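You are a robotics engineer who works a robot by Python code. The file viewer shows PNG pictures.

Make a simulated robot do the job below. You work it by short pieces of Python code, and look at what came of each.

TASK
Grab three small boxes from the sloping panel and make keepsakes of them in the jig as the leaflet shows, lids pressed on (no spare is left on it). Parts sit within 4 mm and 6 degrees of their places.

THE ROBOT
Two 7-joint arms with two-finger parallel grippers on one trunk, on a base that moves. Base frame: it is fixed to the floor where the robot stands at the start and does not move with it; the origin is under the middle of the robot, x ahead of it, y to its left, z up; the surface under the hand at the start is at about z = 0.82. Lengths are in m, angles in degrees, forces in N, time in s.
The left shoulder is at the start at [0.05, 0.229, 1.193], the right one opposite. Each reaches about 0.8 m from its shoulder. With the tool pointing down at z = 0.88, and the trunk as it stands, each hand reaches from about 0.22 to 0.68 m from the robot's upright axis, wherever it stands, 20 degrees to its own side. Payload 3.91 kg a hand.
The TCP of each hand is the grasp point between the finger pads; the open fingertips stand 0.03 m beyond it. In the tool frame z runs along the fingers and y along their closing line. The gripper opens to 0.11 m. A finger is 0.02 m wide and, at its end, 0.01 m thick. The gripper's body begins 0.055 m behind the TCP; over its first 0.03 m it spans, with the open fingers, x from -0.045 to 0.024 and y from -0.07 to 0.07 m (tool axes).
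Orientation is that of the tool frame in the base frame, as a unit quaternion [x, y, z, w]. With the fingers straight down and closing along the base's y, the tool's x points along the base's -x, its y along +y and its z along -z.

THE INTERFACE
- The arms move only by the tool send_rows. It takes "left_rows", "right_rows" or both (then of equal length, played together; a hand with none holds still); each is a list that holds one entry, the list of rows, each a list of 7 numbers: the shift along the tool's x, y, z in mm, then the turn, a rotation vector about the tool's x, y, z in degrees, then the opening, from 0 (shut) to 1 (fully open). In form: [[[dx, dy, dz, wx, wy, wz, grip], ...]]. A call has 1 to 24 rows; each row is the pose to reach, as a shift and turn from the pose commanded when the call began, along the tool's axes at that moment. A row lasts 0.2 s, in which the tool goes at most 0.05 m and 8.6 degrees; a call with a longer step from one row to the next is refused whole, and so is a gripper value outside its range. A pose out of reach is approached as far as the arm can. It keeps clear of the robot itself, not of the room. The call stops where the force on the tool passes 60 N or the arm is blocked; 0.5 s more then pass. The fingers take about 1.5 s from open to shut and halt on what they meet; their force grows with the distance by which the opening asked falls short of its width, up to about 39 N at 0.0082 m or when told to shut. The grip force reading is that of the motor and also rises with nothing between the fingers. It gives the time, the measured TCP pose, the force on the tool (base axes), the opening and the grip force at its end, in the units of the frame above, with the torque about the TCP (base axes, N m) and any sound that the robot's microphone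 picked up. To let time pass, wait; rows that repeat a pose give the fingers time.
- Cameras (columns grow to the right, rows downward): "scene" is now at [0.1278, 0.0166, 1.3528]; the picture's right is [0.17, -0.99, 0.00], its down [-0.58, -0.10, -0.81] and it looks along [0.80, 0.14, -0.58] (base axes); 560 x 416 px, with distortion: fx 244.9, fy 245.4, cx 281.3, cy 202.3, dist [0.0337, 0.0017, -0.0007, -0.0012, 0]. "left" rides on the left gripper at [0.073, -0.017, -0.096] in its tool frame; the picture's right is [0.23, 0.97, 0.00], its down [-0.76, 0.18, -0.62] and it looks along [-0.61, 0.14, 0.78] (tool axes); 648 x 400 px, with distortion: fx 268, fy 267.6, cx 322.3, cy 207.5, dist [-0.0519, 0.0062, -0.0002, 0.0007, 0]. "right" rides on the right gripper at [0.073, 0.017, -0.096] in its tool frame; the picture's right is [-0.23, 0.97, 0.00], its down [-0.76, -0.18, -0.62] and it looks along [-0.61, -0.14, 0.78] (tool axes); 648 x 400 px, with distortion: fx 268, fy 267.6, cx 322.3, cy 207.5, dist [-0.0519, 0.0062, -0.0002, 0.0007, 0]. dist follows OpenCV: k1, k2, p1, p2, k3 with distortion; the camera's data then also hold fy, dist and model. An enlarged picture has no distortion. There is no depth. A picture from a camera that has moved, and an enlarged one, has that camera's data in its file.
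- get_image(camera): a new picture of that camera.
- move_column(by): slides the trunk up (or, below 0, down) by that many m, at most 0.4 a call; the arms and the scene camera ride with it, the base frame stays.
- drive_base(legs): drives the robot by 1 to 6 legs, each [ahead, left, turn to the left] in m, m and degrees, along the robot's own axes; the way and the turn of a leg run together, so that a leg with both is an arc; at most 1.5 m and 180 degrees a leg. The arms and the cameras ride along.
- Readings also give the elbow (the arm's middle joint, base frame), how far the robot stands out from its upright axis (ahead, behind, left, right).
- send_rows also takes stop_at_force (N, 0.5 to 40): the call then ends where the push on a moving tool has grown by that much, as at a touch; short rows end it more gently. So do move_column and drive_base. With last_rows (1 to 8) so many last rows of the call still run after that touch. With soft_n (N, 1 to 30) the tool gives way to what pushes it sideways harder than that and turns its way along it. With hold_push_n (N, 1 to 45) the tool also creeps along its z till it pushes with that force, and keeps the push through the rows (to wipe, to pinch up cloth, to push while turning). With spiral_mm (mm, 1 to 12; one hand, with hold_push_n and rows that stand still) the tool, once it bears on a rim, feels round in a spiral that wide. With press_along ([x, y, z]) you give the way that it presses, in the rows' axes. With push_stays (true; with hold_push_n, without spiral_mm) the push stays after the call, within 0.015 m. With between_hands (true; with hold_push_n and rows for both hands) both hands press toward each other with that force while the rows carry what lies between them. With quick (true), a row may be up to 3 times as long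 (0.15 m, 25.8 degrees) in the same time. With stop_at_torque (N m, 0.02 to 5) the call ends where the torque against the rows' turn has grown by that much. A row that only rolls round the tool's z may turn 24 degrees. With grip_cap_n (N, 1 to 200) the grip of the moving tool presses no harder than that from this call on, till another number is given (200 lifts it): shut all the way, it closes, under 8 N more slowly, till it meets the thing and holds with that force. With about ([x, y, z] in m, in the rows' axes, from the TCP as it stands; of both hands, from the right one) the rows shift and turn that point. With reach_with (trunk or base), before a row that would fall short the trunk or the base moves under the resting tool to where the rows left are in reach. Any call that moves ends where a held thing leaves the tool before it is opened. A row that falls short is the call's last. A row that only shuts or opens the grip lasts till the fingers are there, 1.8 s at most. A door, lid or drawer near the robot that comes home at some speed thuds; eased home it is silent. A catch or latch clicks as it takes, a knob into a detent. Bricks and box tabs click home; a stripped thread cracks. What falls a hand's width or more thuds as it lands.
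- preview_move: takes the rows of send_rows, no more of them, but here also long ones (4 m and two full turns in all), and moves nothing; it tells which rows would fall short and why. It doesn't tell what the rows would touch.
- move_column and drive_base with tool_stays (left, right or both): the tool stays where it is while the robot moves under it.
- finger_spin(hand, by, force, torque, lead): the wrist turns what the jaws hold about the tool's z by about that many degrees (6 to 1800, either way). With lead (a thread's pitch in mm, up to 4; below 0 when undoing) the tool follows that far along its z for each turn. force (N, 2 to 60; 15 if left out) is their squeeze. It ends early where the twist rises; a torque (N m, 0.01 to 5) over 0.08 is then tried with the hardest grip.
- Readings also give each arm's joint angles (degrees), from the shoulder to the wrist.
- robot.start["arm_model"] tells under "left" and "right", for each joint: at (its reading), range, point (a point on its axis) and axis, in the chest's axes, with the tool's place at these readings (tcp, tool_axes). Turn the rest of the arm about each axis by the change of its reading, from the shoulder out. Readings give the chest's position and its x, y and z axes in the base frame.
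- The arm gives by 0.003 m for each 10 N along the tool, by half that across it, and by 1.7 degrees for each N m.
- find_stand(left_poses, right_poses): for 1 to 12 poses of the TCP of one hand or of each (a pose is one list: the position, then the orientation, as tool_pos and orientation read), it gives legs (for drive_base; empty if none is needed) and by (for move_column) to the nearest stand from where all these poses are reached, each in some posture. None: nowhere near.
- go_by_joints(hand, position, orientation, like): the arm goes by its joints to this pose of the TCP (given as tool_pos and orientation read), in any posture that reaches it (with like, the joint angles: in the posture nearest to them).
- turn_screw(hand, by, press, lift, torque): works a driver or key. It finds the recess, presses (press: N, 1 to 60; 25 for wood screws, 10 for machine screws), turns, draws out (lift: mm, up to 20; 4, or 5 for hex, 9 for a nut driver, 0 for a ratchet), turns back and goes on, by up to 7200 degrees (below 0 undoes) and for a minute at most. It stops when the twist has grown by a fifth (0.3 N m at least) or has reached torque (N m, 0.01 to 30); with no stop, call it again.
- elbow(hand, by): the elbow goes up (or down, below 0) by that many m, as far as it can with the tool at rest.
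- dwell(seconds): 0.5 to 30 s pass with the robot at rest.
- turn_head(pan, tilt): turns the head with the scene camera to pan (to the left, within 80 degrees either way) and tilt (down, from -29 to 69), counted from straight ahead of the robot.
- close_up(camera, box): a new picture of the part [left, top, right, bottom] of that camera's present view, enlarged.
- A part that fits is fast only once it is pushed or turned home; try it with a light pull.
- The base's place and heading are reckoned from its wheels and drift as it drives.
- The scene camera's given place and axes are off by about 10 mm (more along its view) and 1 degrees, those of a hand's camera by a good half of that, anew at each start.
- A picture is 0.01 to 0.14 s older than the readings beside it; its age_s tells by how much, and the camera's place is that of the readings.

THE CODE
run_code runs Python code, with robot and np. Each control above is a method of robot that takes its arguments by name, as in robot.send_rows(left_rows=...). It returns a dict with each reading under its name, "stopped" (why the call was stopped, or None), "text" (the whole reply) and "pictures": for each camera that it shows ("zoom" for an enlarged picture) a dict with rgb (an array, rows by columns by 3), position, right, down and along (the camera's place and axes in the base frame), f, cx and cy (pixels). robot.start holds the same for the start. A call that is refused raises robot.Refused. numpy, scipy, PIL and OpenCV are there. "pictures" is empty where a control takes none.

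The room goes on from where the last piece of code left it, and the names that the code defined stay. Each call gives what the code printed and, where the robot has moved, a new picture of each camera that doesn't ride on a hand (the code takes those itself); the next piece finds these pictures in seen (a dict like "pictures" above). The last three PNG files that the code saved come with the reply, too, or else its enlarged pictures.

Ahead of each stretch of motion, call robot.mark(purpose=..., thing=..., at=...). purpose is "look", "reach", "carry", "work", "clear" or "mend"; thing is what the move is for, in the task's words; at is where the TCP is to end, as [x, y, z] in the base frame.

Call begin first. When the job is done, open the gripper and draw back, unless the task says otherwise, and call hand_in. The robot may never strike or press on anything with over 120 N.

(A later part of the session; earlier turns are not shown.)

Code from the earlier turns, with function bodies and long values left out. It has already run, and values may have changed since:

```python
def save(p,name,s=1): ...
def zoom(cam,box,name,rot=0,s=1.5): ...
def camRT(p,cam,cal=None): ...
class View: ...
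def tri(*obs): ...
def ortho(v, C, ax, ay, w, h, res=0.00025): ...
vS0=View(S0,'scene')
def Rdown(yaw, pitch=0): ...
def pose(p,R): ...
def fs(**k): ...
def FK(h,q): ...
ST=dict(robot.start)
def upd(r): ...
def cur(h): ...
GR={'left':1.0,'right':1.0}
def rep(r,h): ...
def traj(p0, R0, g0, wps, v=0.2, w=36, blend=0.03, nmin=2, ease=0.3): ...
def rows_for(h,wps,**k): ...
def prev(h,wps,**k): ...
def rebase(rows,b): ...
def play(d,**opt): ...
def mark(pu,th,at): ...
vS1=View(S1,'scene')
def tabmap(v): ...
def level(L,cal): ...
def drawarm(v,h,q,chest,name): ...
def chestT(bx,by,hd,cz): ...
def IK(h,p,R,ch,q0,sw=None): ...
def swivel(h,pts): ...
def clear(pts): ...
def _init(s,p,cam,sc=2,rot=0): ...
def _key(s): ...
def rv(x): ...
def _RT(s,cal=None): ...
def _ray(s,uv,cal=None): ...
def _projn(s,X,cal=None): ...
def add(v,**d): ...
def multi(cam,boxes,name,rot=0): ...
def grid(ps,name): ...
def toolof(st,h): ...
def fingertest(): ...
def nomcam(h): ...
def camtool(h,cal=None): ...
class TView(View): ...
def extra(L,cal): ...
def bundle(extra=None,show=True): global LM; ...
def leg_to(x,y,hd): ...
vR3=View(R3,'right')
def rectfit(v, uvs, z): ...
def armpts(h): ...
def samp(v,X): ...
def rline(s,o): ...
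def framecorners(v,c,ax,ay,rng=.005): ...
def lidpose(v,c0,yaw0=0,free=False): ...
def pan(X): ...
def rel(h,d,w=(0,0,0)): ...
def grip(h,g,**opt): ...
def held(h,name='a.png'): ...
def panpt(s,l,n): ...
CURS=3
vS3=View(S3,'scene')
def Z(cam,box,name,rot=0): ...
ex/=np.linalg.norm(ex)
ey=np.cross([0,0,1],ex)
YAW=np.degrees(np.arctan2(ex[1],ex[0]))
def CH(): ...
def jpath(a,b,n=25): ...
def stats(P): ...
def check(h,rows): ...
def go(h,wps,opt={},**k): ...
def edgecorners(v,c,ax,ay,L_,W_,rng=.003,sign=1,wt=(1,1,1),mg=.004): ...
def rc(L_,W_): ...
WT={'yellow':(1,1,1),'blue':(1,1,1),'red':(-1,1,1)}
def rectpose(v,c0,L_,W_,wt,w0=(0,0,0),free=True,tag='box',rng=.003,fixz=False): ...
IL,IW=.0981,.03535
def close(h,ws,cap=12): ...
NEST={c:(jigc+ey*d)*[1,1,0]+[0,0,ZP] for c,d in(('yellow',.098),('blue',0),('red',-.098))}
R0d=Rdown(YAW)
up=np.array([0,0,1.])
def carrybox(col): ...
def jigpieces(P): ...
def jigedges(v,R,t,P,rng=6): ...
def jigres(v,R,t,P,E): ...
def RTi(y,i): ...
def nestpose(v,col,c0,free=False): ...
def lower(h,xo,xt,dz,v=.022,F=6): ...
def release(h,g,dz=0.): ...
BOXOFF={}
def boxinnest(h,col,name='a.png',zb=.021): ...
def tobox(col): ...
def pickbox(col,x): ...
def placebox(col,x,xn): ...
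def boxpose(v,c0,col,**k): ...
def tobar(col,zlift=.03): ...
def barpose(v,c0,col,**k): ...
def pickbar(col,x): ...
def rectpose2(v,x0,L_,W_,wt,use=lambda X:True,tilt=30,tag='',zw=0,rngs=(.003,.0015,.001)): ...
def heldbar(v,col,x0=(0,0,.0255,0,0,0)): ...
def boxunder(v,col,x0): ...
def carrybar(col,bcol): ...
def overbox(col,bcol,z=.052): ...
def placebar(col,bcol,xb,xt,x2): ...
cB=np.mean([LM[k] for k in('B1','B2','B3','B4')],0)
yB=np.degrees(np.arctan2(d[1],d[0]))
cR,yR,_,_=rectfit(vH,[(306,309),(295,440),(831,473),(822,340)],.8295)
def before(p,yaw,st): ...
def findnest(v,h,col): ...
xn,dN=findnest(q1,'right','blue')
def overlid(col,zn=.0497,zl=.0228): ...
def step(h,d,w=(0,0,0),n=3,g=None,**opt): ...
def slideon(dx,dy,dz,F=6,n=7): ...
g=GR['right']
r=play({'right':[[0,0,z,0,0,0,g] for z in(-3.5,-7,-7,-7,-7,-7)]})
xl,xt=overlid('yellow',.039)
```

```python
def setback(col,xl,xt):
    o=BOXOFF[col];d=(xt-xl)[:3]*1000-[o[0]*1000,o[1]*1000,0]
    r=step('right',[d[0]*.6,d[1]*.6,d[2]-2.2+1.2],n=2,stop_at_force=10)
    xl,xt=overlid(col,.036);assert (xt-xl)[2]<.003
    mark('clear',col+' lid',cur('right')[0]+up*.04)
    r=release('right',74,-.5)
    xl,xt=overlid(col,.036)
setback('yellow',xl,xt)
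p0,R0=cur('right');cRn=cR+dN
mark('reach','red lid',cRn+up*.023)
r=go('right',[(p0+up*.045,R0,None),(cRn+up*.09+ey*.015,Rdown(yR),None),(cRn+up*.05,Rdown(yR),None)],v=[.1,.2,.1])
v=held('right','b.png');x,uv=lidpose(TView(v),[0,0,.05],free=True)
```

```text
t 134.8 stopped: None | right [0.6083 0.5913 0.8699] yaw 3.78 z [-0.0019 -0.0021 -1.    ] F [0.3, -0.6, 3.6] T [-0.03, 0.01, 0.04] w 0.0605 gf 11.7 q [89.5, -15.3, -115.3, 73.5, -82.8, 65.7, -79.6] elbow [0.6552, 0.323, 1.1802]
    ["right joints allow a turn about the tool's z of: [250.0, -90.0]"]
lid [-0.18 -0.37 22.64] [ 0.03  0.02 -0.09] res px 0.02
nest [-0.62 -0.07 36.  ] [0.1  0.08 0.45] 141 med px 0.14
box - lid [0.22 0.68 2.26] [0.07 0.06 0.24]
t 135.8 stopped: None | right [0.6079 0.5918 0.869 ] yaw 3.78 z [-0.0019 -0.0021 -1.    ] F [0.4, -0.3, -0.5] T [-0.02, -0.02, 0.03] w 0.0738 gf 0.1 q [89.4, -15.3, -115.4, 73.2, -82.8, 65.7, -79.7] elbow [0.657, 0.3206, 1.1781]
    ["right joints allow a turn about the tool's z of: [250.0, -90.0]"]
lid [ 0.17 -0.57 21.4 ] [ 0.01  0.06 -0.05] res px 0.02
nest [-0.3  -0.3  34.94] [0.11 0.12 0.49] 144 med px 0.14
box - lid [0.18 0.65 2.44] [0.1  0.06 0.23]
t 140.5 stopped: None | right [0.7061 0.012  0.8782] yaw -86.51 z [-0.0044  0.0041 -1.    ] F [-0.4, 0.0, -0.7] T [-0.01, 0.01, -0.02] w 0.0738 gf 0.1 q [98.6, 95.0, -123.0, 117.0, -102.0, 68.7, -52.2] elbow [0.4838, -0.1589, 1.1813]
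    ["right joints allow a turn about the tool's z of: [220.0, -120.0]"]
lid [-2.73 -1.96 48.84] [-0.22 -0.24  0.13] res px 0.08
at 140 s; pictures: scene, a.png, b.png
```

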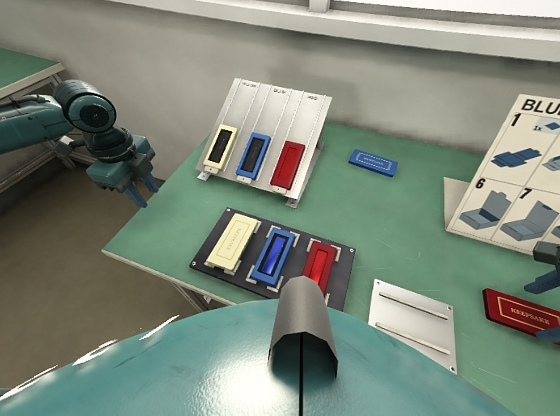

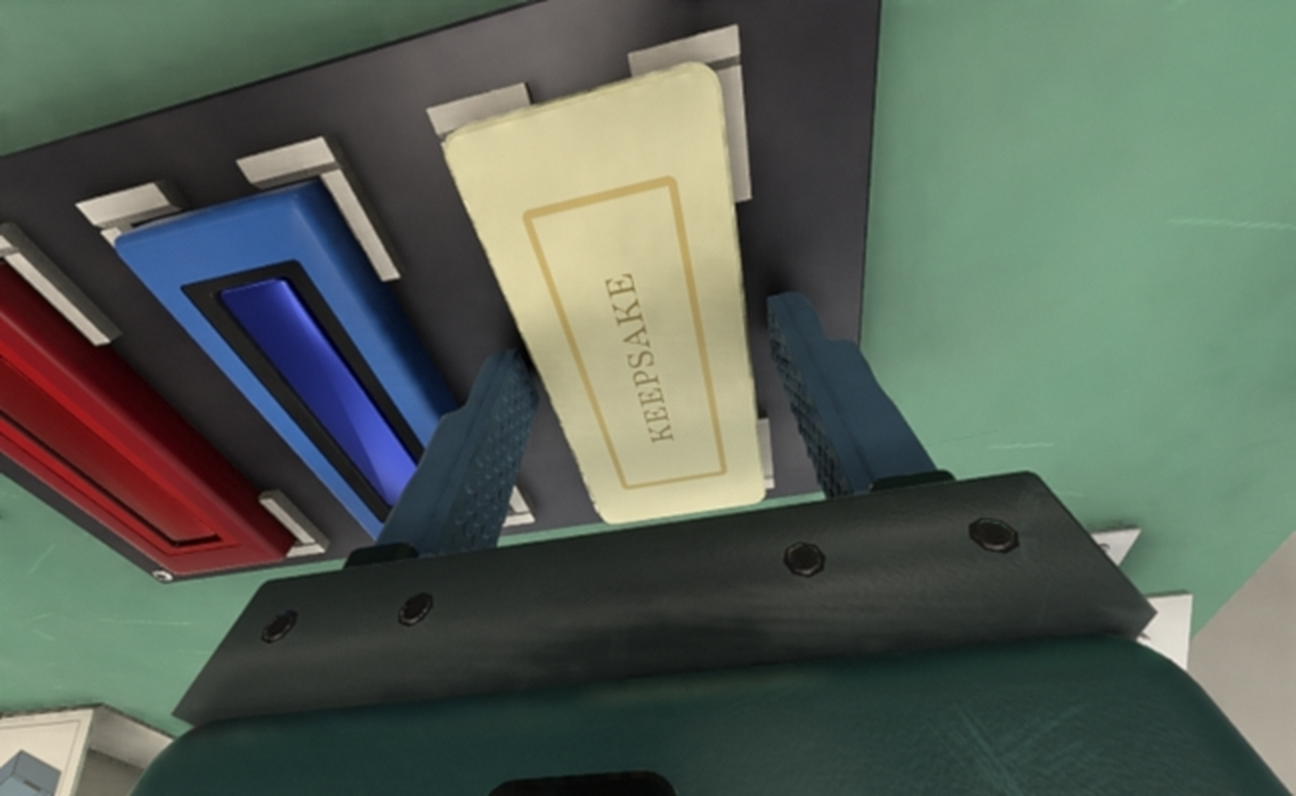

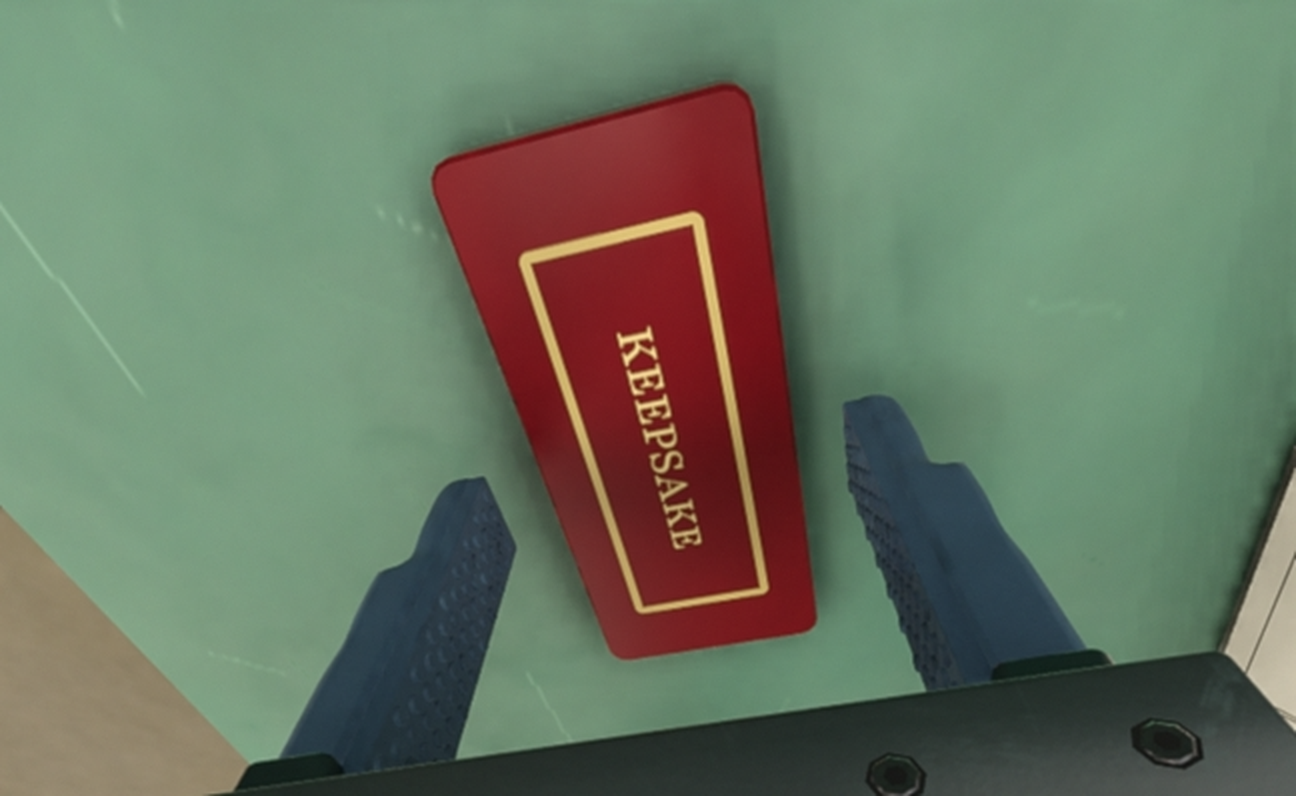

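```python
class NView(View):
    # a picture in the frame of a tool that stands square over a nest
    def __init__(s,v,O): s.v=v;s.O=O;s.p=v.p;s.cam=v.cam;s.sc=v.sc;s.rot=v.rot;s.st=v.st
    def RT(s,cal=None): R,t=s.v.RT();M=R0d.as_matrix();return M.T@R,M.T@(t-s.O)
q6=Z('scene',[215,200,365,305],'c.png')
for col in('blue','red'):
    nv=NView(q6,NEST[col]+dN+up*.0042);xn=nestpose(nv,col,[0,0,0]);e=.0005*(col=='red')
    xb=rectpose2(nv,xn+[0,0,-.0111,0,0,0],IL+e,IW+e,WT[col],use=lambda X:col=='blue' or X[0]<.02,tilt=1e3,zw=1e4);print(col,(xb-xn)[:3]*1000,np.degrees((xb-xn)[5]),'was',BOXOFF[col][:3]*1000,np.degrees(BOXOFF[col][5]))
def picklid(x):
    p1,R=rel('right',[x[0],x[1]+.0003,.012],[0,0,x[5]]);p,R=rel('right',[x[0],x[1]+.0003,x[2]-.0226],[0,0,x[5]])
    r=go('right',[(p1,R,None),(p,R,69/110)],v=.07)
    assert np.linalg.norm(r['right_force'])<2.2
    r=close('right',(65,61.4,58))
    v=held('right','b.png');x,uv=lidpose(TView(v),[0,0,.0226],free=True)
    assert np.abs(x[:2]).max()<.003 and r['right_grasp_force']>7
    return x
def carrylid(col,x):
    p0,R0=cur('right');o=BOXOFF[col];N=NEST[col]+dN-ex*(o[0]-x[0])+ey*(o[1]-x[1])+up*(x[2]-.0228);Rt=Rdown(YAW-np.degrees(o[5]-x[5]))
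    mark('carry',col+' lid',N+up*.041)
    return go('right',[(p0+up*.055,R0,None),(N+up*.085,Rt,None),(N+up*.054,Rt,None)],v=[.1,.2,.07])
x=picklid(x)
r=carrylid('red',x)
xl,xt=overlid('red')
```

```text
nest [ 0.31  0.2  -0.44] [-0.    0.    0.13] 218 med px 0.23
 [  0.64   1.   -11.54] [-0.   -0.    0.05] 88 inl 45 med 0.94
blue [  0.3267   0.8019 -11.1041] -0.07896552961497445 was [  0.1545   0.7812 -11.3606] 0.17405223670627548
nest [ 0.53  0.2  -0.44] [-0.    0.    0.13] 218 med px 0.23
 [ -0.02   1.18 -11.54] [-0.   -0.    0.09] 56 inl 41 med 0.57
red [ -0.5474   0.9739 -11.1017] -0.041380773423413966 was [ -0.3646   0.9334 -10.2718] 0.22367787635893807
t 141.7 stopped: None | right [0.7057 0.009  0.8516] yaw -86.51 z [-0.0015  0.0042 -1.    ] F [-1.1, -0.1, -0.7] T [0.01, -0.01, -0.01] w 0.0706 gf 0.1 q [95.3, 92.8, -125.5, 114.6, -103.5, 62.9, -51.5] elbow [0.4962, -0.1564, 1.1805]
    ["right joints allow a turn about the tool's z of: [220.0, -120.0]"]
t 143.0 stopped: None | right [0.7057 0.009  0.8515] yaw -86.51 z [-0.0015  0.0042 -1.    ] F [-0.8, -0.2, 0.5] T [-0.01, 0.01, -0.02] w 0.0611 gf 11.9 q [95.3, 92.8, -125.5, 114.6, -103.5, 62.9, -51.5] elbow [0.4962, -0.1564, 1.1805]
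    ["right joints allow a turn about the tool's z of: [220.0, -120.0]"]
lid [ 0.13 -0.49 21.57] [-0.2  -0.29  0.06] res px 0.05
t 147.5 stopped: None | right [0.6206 0.398  0.8813] yaw 3.09 z [-0.0001  0.004  -1.    ] F [0.4, 0.4, -0.6] T [-0.02, -0.01, 0.02] w 0.0604 gf 10.5 q [89.0, 21.8, -112.7, 116.0, -101.5, 69.7, -69.6] elbow [0.7173, 0.1287, 1.1802]
    ["right joints allow a turn about the tool's z of: [260.0, -100.0]"]
lid [ 0.2  -0.54 21.63] [-0.19 -0.25  0.07] res px 0.04
nest [ 1.42 -1.66 48.87] [-0.29  0.55 -0.29] 92 med px 0.22
box - lid [ 0.75 -0.25 16.14] [-0.11  0.8  -0.13]
at 148 s; pictures: scene, c.png, b.png, a.png
```

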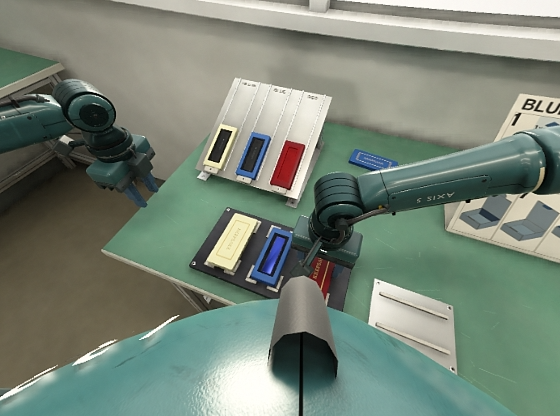

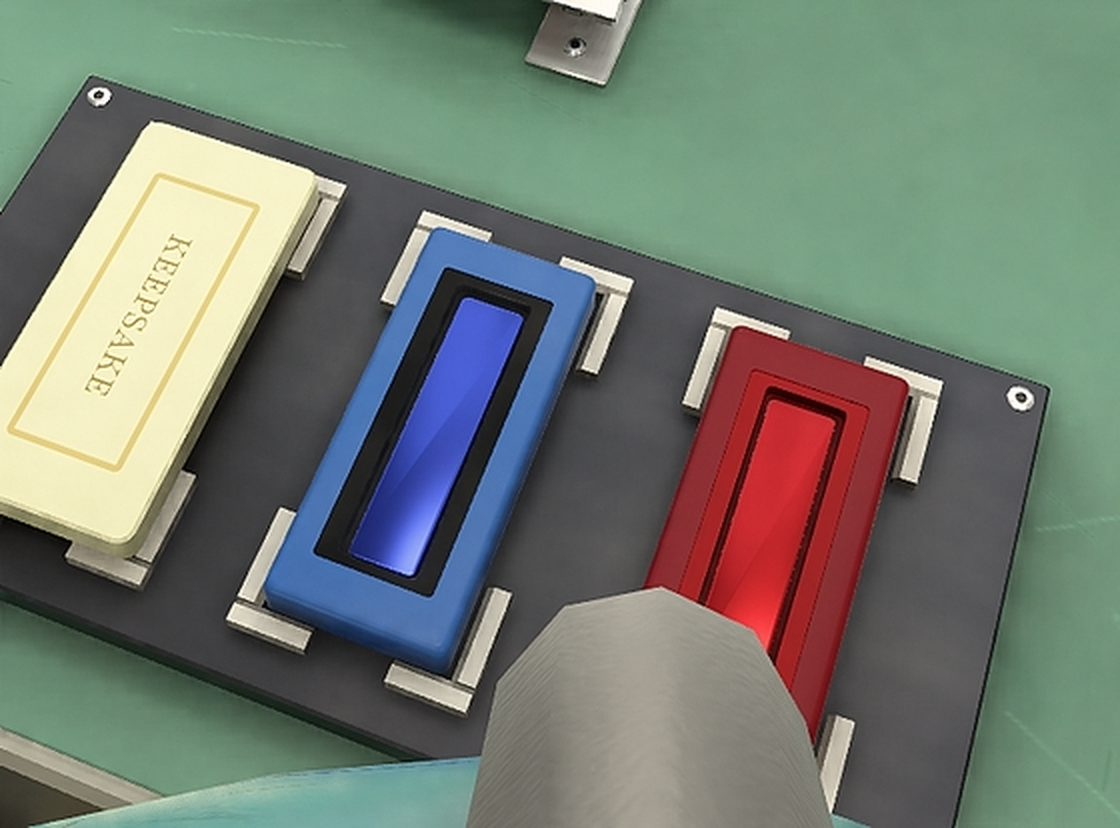

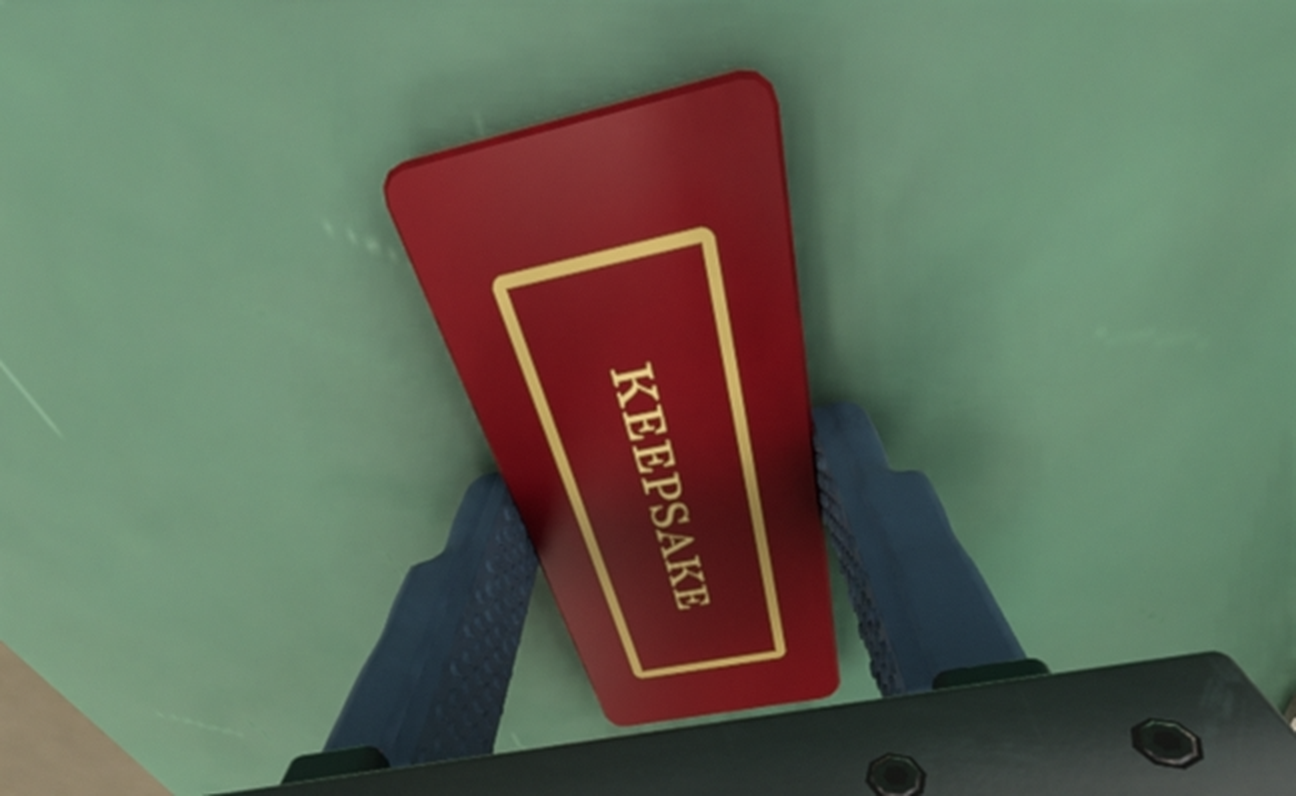

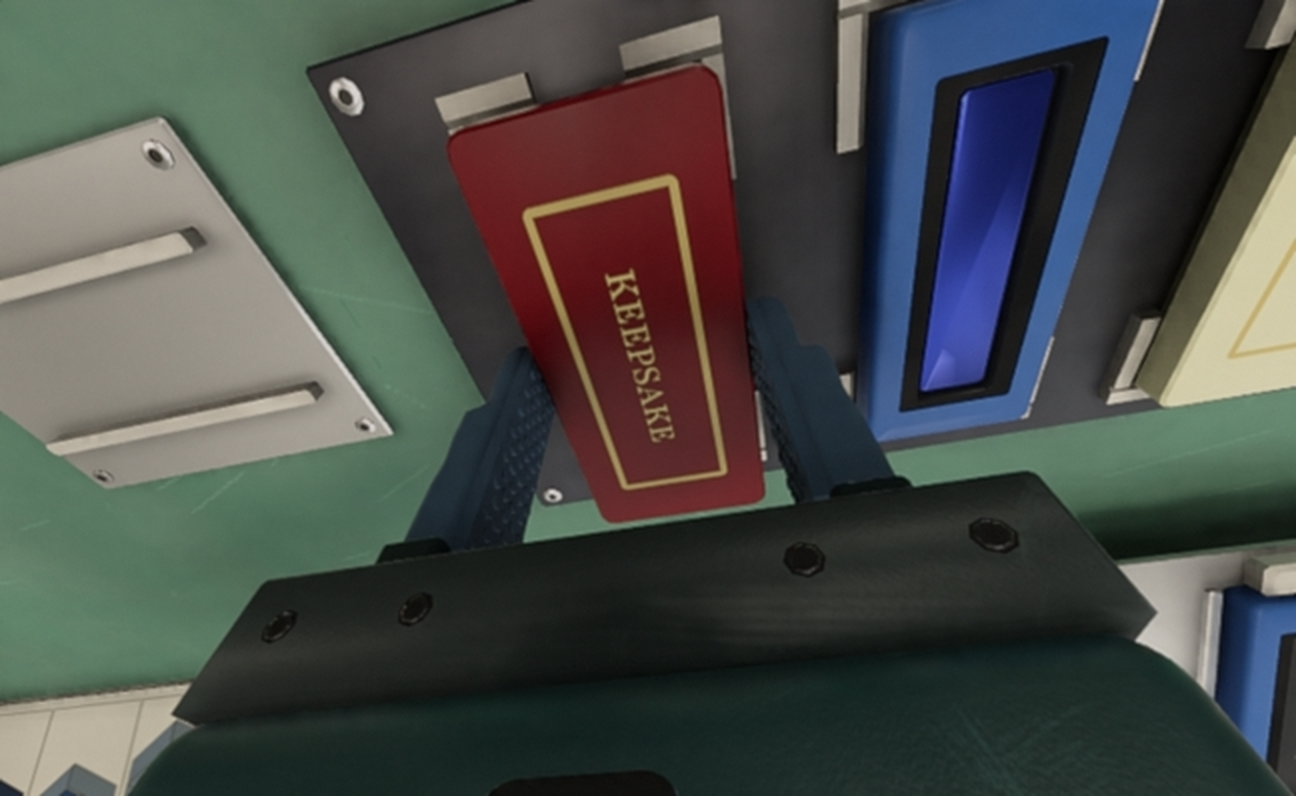

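```python
BOXOFF['red']=np.array([-.0005,.00095,-.0111,0,0,np.radians(.1)]);BOXOFF['blue']=np.array([.0002,.00078,-.0111,0,0,np.radians(.12)])
d=xt-xl
r=step('right',[.4,-.15,d[2]*1000-12],[0,.4,-.15],n=2)
xl,xt=overlid('red',.045,.0216);d=(xt-xl)
assert abs(d[0])<.0009 and abs(d[1])+abs(d[5])*.06<.0011
mark('work','red lid',cur('right')[0]-up*.0105)
r=slideon(d[0]*600,d[1]*600,d[2]*1000-2)
xl,xt=overlid('red',.0355,.0216)
```

```text
t 148.4 stopped: None | right [0.6202 0.3976 0.8766] yaw 3.21 z [ 0.  0. -1.] F [0.0, -1.2, -0.2] T [-0.03, 0.0, 0.08] w 0.0604 gf 11.4 q [88.4, 21.5, -113.1, 115.5, -102.2, 69.4, -69.6] elbow [0.7133, 0.1347, 1.1759]
    ["right joints allow a turn about the tool's z of: [250.0, -100.0]"]
lid [ 0.21 -0.54 21.63] [-0.18 -0.25  0.07] res px 0.04
nest [ 1.21 -1.98 41.92] [ 0.92 -1.2  -0.31] 88 med px 0.39
box - lid [ 0.74 -0.31  9.19] [ 1.09 -0.94 -0.27]
t 150.2 stopped: None | right [0.6191 0.3972 0.8704] yaw 2.98 z [-0.0021  0.0019 -1.    ] F [0.1, 0.1, -0.4] T [0.0, 0.01, -0.01] w 0.0604 gf 11.5 q [87.6, 21.5, -113.6, 115.2, -103.1, 68.8, -69.4] elbow [0.7107, 0.1343, 1.175]
    ["right joints allow a turn about the tool's z of: [250.0, -100.0]"]
lid [ 0.2  -0.54 21.64] [-0.18 -0.26  0.07] res px 0.05
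nest [ 0.8  -0.91 35.83] [ 0.46 -0.33 -0.34] 112 med px 0.15
box - lid [0.17 0.68 3.1 ] [ 0.64 -0.08 -0.3 ]
at 150 s; pictures: scene, a.png
```

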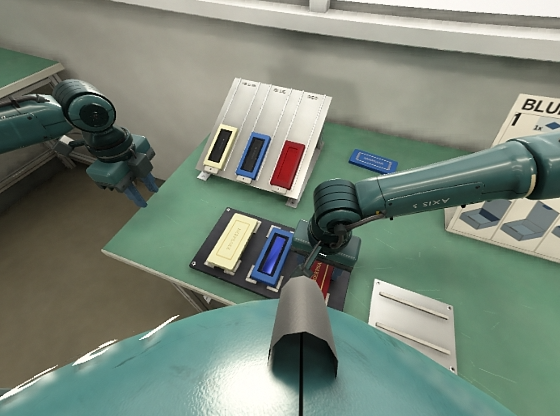

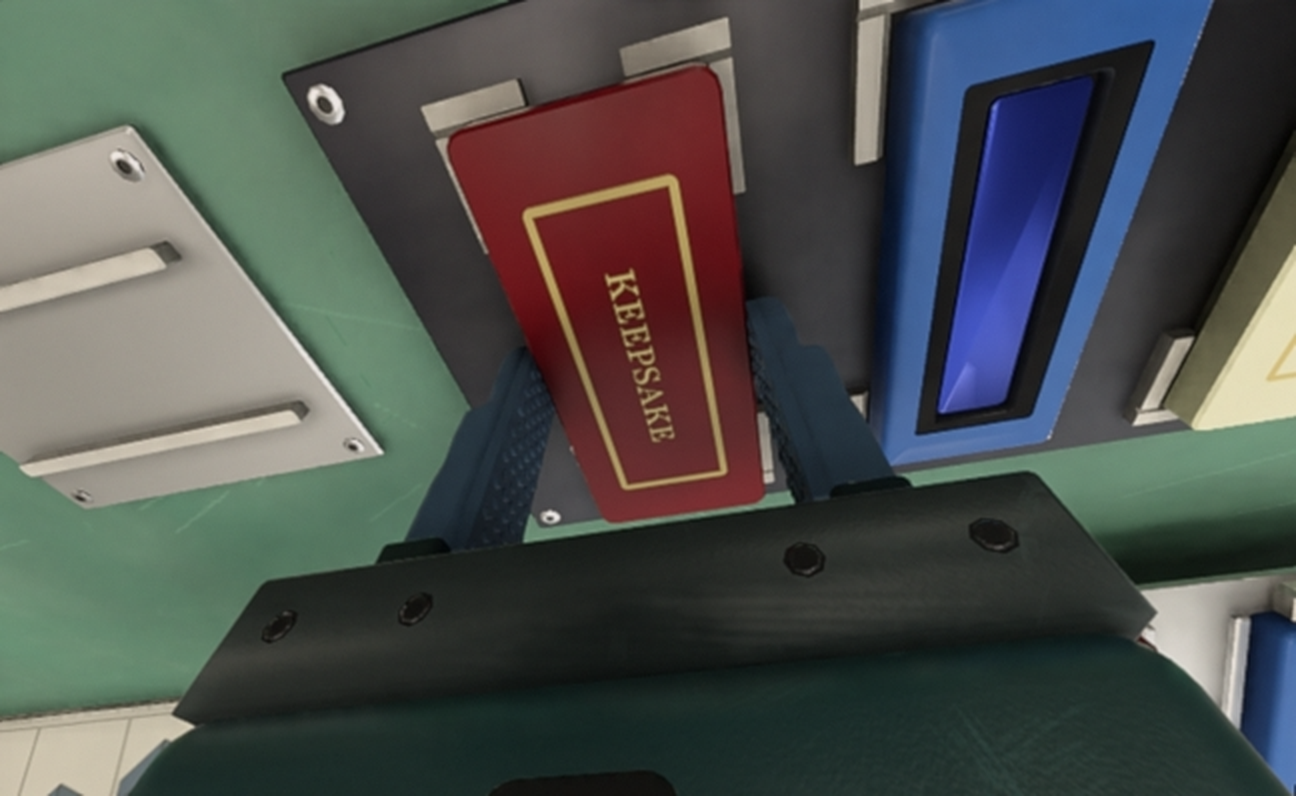

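```python
def overlid(col,zn=.0497,zl=.0222):
    u=Z('right',[0,0,648,300],'a.png');xl,_=lidpose(TView(u),[0,0,zl],free=True);xn=nestpose(TView(u),col,[0,0,zn],False)
    o=BOXOFF[col];xt=xn.copy();xt[:3]+=rv(xn[3:])@[o[0],o[1],-.0111];xt[5]+=o[5]
    d=xt-xl;print('box - lid',(d[:3]*1000).round(2),np.degrees(d[3:]).round(2));return xl,xt
xl,xt=overlid('red',.037);gap=(xt-xl)[2]*1000
g=GR['right'];dz=min(gap,5.2)-2.2+3.3
r=play({'right':[[0,0,float(dz*s),0,0,0,g] for s in(.25,.5,.75,1,1,1)]},stop_at_force=14);print(r.get('right_mean force'))
xl,xt=overlid('red',.035)
```

```text
lid [ 0.2  -0.54 21.64] [-0.18 -0.26  0.07] res px 0.05
nest [ 0.8  -0.91 36.43] [ 0.    0.   -0.39] 110 med px 0.21
box - lid [0.1  0.58 3.69] [ 0.18  0.26 -0.35]
t 151.5 stopped: None | right [0.6197 0.3979 0.8689] yaw 2.98 z [-0.0021  0.0019 -1.    ] F [-0.3, -1.2, 7.8] T [-0.08, 0.03, 0.01] w 0.0604 gf 11.0 q [87.4, 21.4, -113.7, 115.0, -103.3, 68.8, -69.4] elbow [0.7088, 0.1355, 1.171]
    ["right joints allow a turn about the tool's z of: [270.0, -100.0]", 'heard: snap']
[0.63, -1.22, 7.26]
lid [ 0.18 -0.54 21.55] [-0.02  0.05  0.05] res px 0.03
nest [ 0.69 -1.09 35.01] [ 0.    0.   -0.39] 112 med px 0.19
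box - lid [0.02 0.4  2.36] [ 0.02 -0.05 -0.34]
at 152 s; pictures: scene, a.png
```

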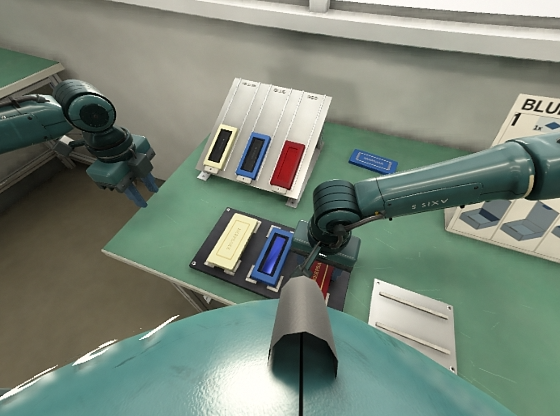

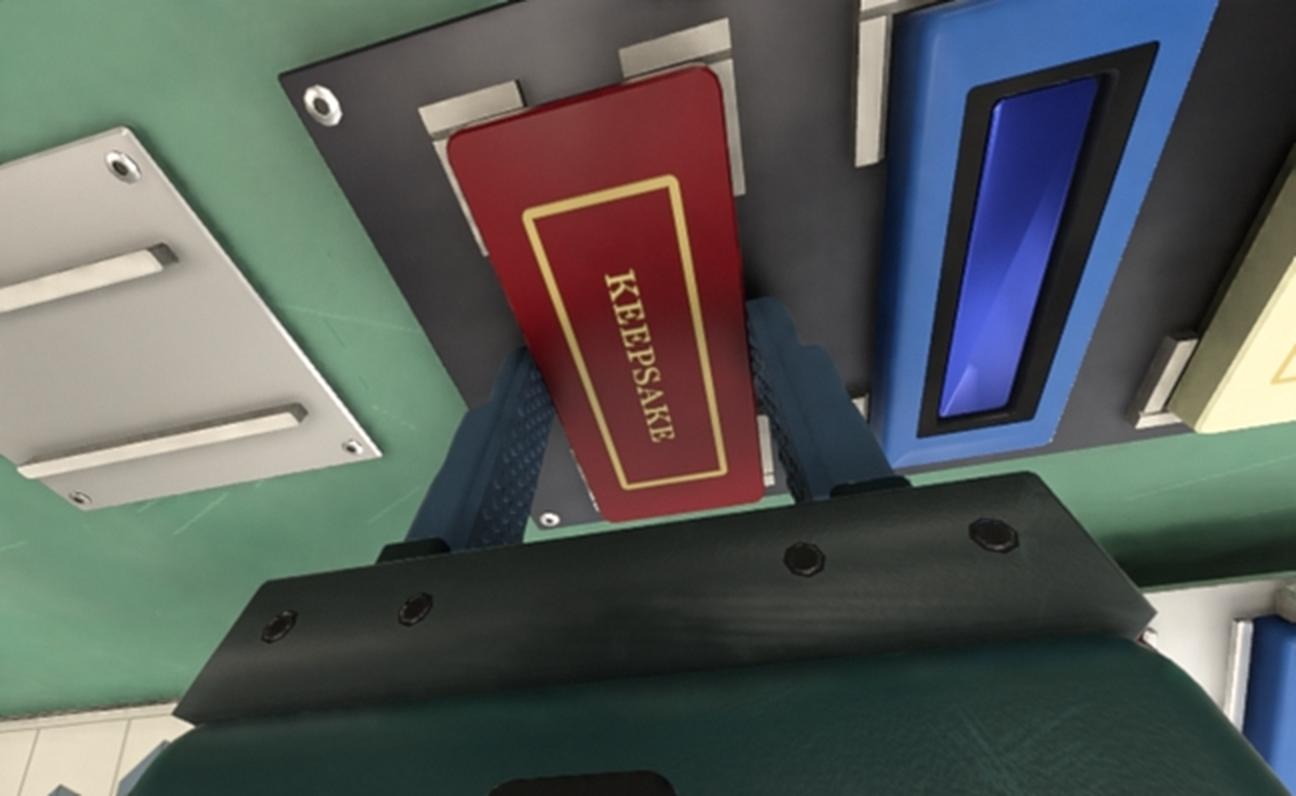

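```python
def pull(col):
    g=GR['right'];z=-(ST['right_force'][2]*.33+3.2)
    r=play({'right':[[0,0,float(z*s),0,0,0,g] for s in(.5,1,1,1,1,1)]});print(r.get('right_mean force'))
    return overlid(col,.038)
xl,xt=pull('red')
q7=Z('scene',[285,225,360,300],'c.png')
```

```text
t 152.8 stopped: None | right [0.6198 0.3986 0.8714] yaw 2.98 z [ 0.  0. -1.] F [-0.9, -2.0, -0.8] T [-0.09, 0.0, 0.02] w 0.0604 gf 11.2 q [87.6, 21.3, -113.5, 115.2, -103.0, 69.1, -69.4] elbow [0.7142, 0.1337, 1.1719]
    ["right joints allow a turn about the tool's z of: [250.0, -100.0]"]
[0.05, -2.02, -1.11]
lid [ 0.18 -0.54 21.54] [-0.01  0.06  0.05] res px 0.04
nest [ 0.25 -1.37 36.64] [ 0.   -0.   -0.33] 110 med px 0.17
box - lid [-0.43  0.13  4.  ] [ 0.01 -0.06 -0.28]
at 153 s; pictures: scene, a.png, c.png
```

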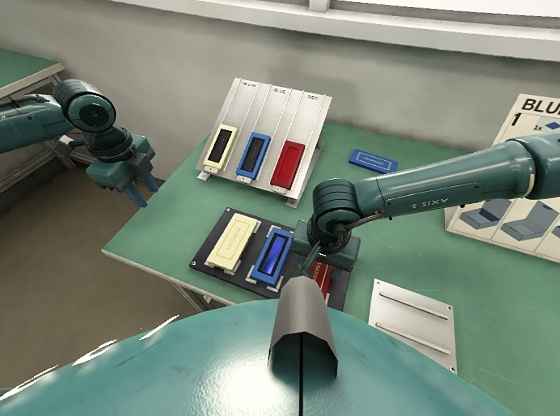

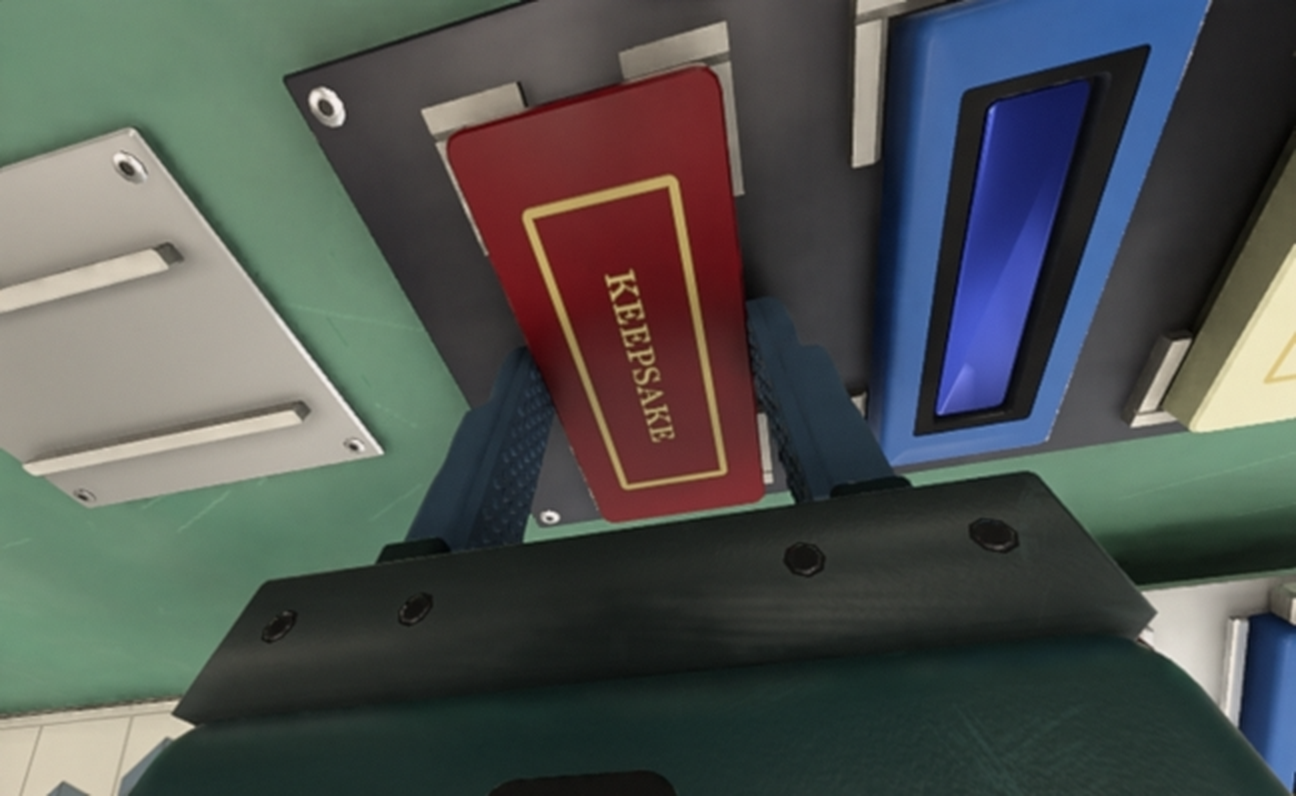

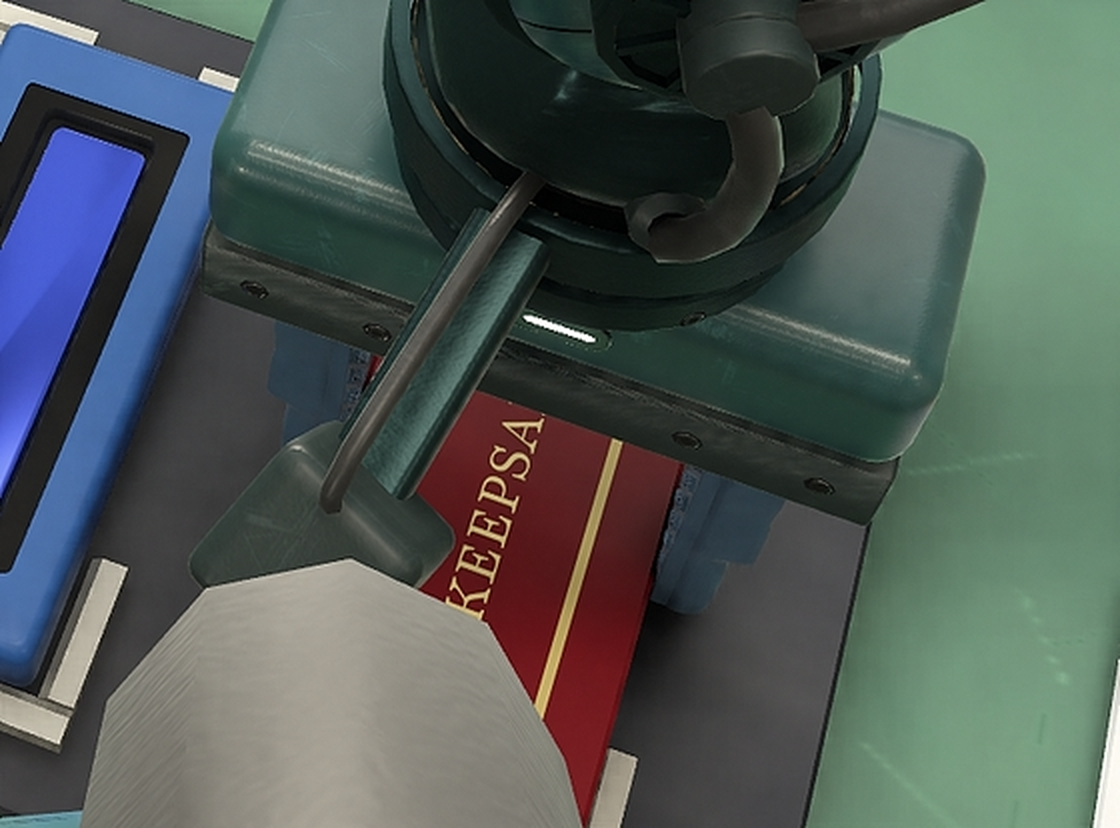

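```python
setback('red',xl,xt)
stB=(.318,.375,30)
pr,Rr=before([.80,.36,.93],-60,stB);print(pr)
p0,R0=cur('right')
mark('reach','blue lid',cB+up*.023)
r=go('right',[(p0+up*.045,R0,None),(pr,Rr,None)],v=[.1,.2])
r=upd(robot.drive_base(legs=[leg_to(*stB)]));rep(r,'right');print(r['robot x, y, heading'])
q8=Z('scene',[230,90,500,330],'c.png')
wp=[(cB+up*.085-ex*.01,Rdown(yB),None),(cB+up*.05,Rdown(yB),None)]
prev('right',wp+[(cB+up*.0226,None,None)])
```

```text
t 153.6 stopped: None | right [0.6185 0.3969 0.8696] yaw 2.98 z [-0.0021  0.0019 -1.    ] F [-0.1, 0.1, 1.8] T [-0.09, 0.02, 0.03] w 0.0604 gf 10.7 q [87.4, 21.4, -113.7, 115.1, -103.3, 68.9, -69.4] elbow [0.7132, 0.1349, 1.1708]
    ["right joints allow a turn about the tool's z of: [250.0, -100.0]"]
lid [ 0.18 -0.53 21.54] [0.01 0.04 0.05] res px 0.04
nest [ 0.34 -1.33 35.09] [ 0.    0.   -0.37] 111 med px 0.16
box - lid [-0.33  0.16  2.45] [-0.01 -0.04 -0.32]
t 154.6 stopped: None | right [0.619  0.3978 0.8676] yaw 3.44 z [ 0.  0. -1.] F [0.8, -0.2, 0.2] T [0.02, 0.01, -0.02] w 0.0738 gf 0.1 q [87.3, 21.3, -113.8, 115.0, -103.4, 68.8, -69.8] elbow [0.7132, 0.1349, 1.1708]
    ["right joints allow a turn about the tool's z of: [250.0, -100.0]"]
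lid [ 0.16 -0.61 20.46] [0.01 0.02 0.53] res px 0.05
nest [ 0.34 -1.41 34.02] [0.   0.   0.13] 108 med px 0.16
box - lid [-0.33  0.15  2.45] [-0.01 -0.02 -0.29]
[0.7566 0.2225 0.93  ]
t 158.3 stopped: None | right [0.7567 0.2211 0.9293] yaw -72.75 z [-0.0068 -0.0025 -1.    ] F [0.5, 0.3, -0.2] T [0.02, 0.02, 0.0] w 0.0738 gf 0.0 q [94.9, 57.7, -110.1, 112.7, -93.4, 74.4, -35.2] elbow [0.6506, -0.0491, 1.1999]
    ["right joints allow a turn about the tool's z of: [200.0, -130.0]"]
t 159.8 stopped: None | right [0.8017 0.3587 0.9296] yaw -60.00 z [-0.0082 -0.0022 -1.    ] F [-0.8, 0.3, -0.3] T [0.03, 0.02, 0.0] w 0.0738 gf 0.1 q [94.9, 57.6, -110.1, 112.7, -93.4, 74.4, -35.2] elbow [0.7582, 0.0717, 1.2042]
[0.3182, 0.3771, 29.8]
10 rows: every row is in reach
at 160 s; pictures: scene, a.png, c.png
```

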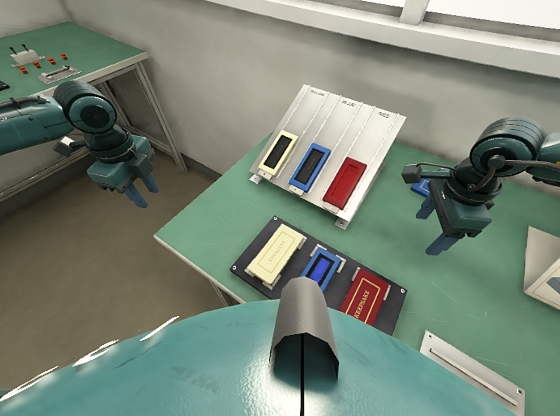

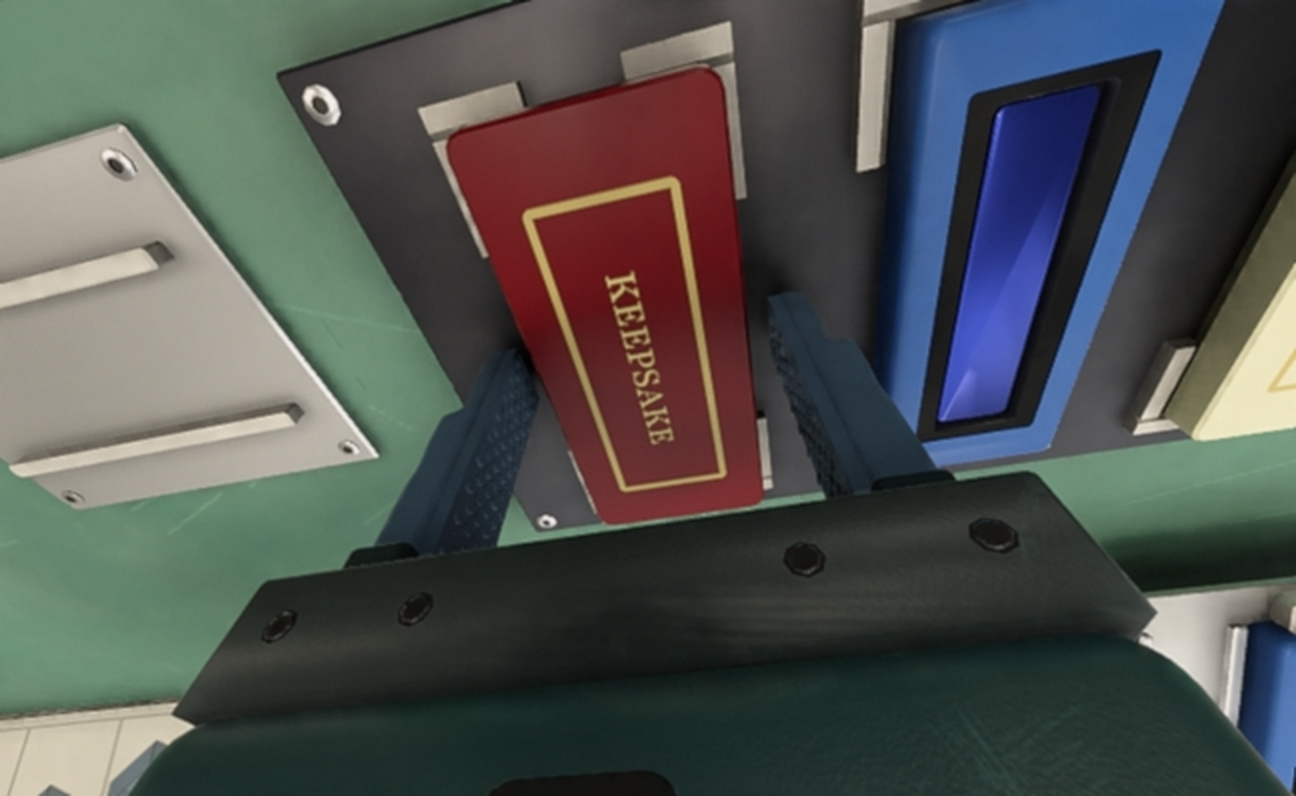

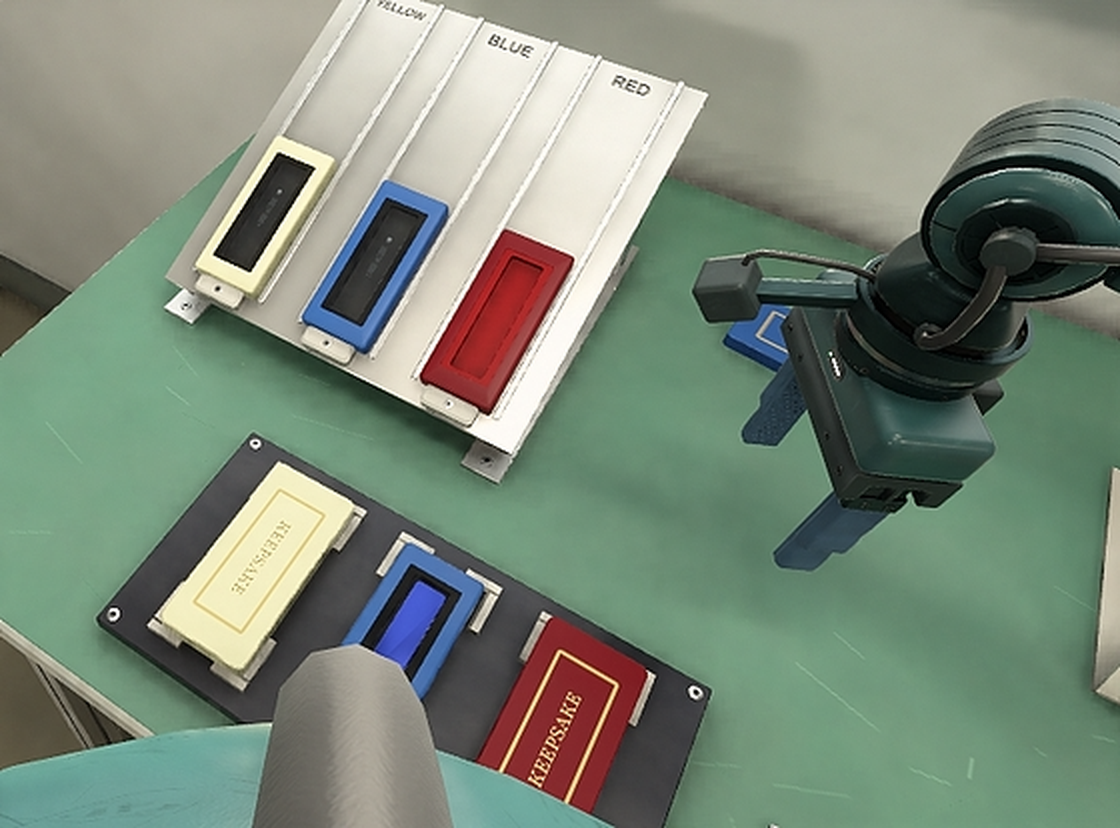

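```python
D=np.array([q8.onz(uv,LM[k][2])-LM[k] for k,uv in dict(J2=(113,614),J3=(255,443),J4=(696,692),R1=(486,460)).items()]);print(D*1000);dN=D.mean(0)
vR3.st=CURS
X,e=tri((vS1,(226,130)),(vR3,(1225,377)));print('sill corner',X,e,'at y .36: x',X[0]-.06*(.36-X[1]))
print(vS3.onz((700,33),X[2]),vS0.onz((500,197),X[2]))
```

```text
[[ 0.6543 -0.9382  0.    ]
 [ 0.5956 -1.3496  0.    ]
 [-0.1855 -1.5305  0.    ]
 [ 0.4485 -1.1134  0.    ]]
sill corner [ 1.1317 -0.1055  1.1273] [np.float64(20.9), np.float64(20.9)] at y .36: x 1.103815351588963
[1.1593 0.4368 1.1273] [1.1227 0.2801 1.1273]
at 160 s; pictures: none, as the robot has not moved
```

```python
cBn=cB+dN
r=go('right',[(cBn+up*.075-ex*.01,Rdown(yB),None),(cBn+up*.05,Rdown(yB),None)],v=[.18,.08])
v=held('right','b.png');x,uv=lidpose(TView(v),[0,0,.05],free=True)
```

```text
t 162.2 stopped: None | right [1.0146 0.3573 0.8801] yaw -93.56 z [ 0.0001  0.0028 -1.    ] F [0.4, 0.6, 0.5] T [0.0, 0.0, -0.01] w 0.0738 gf 0.0 q [82.6, 35.7, -103.6, 46.6, -81.8, 72.7, -46.4] elbow [0.7822, 0.19, 1.1542]
    ["right joints allow a turn about the tool's z of: [220.0, -120.0]"]
lid [-3.93 -0.18 50.27] [-0.03 -0.11  0.54] res px 0.06
at 162 s; pictures: scene, b.png
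```

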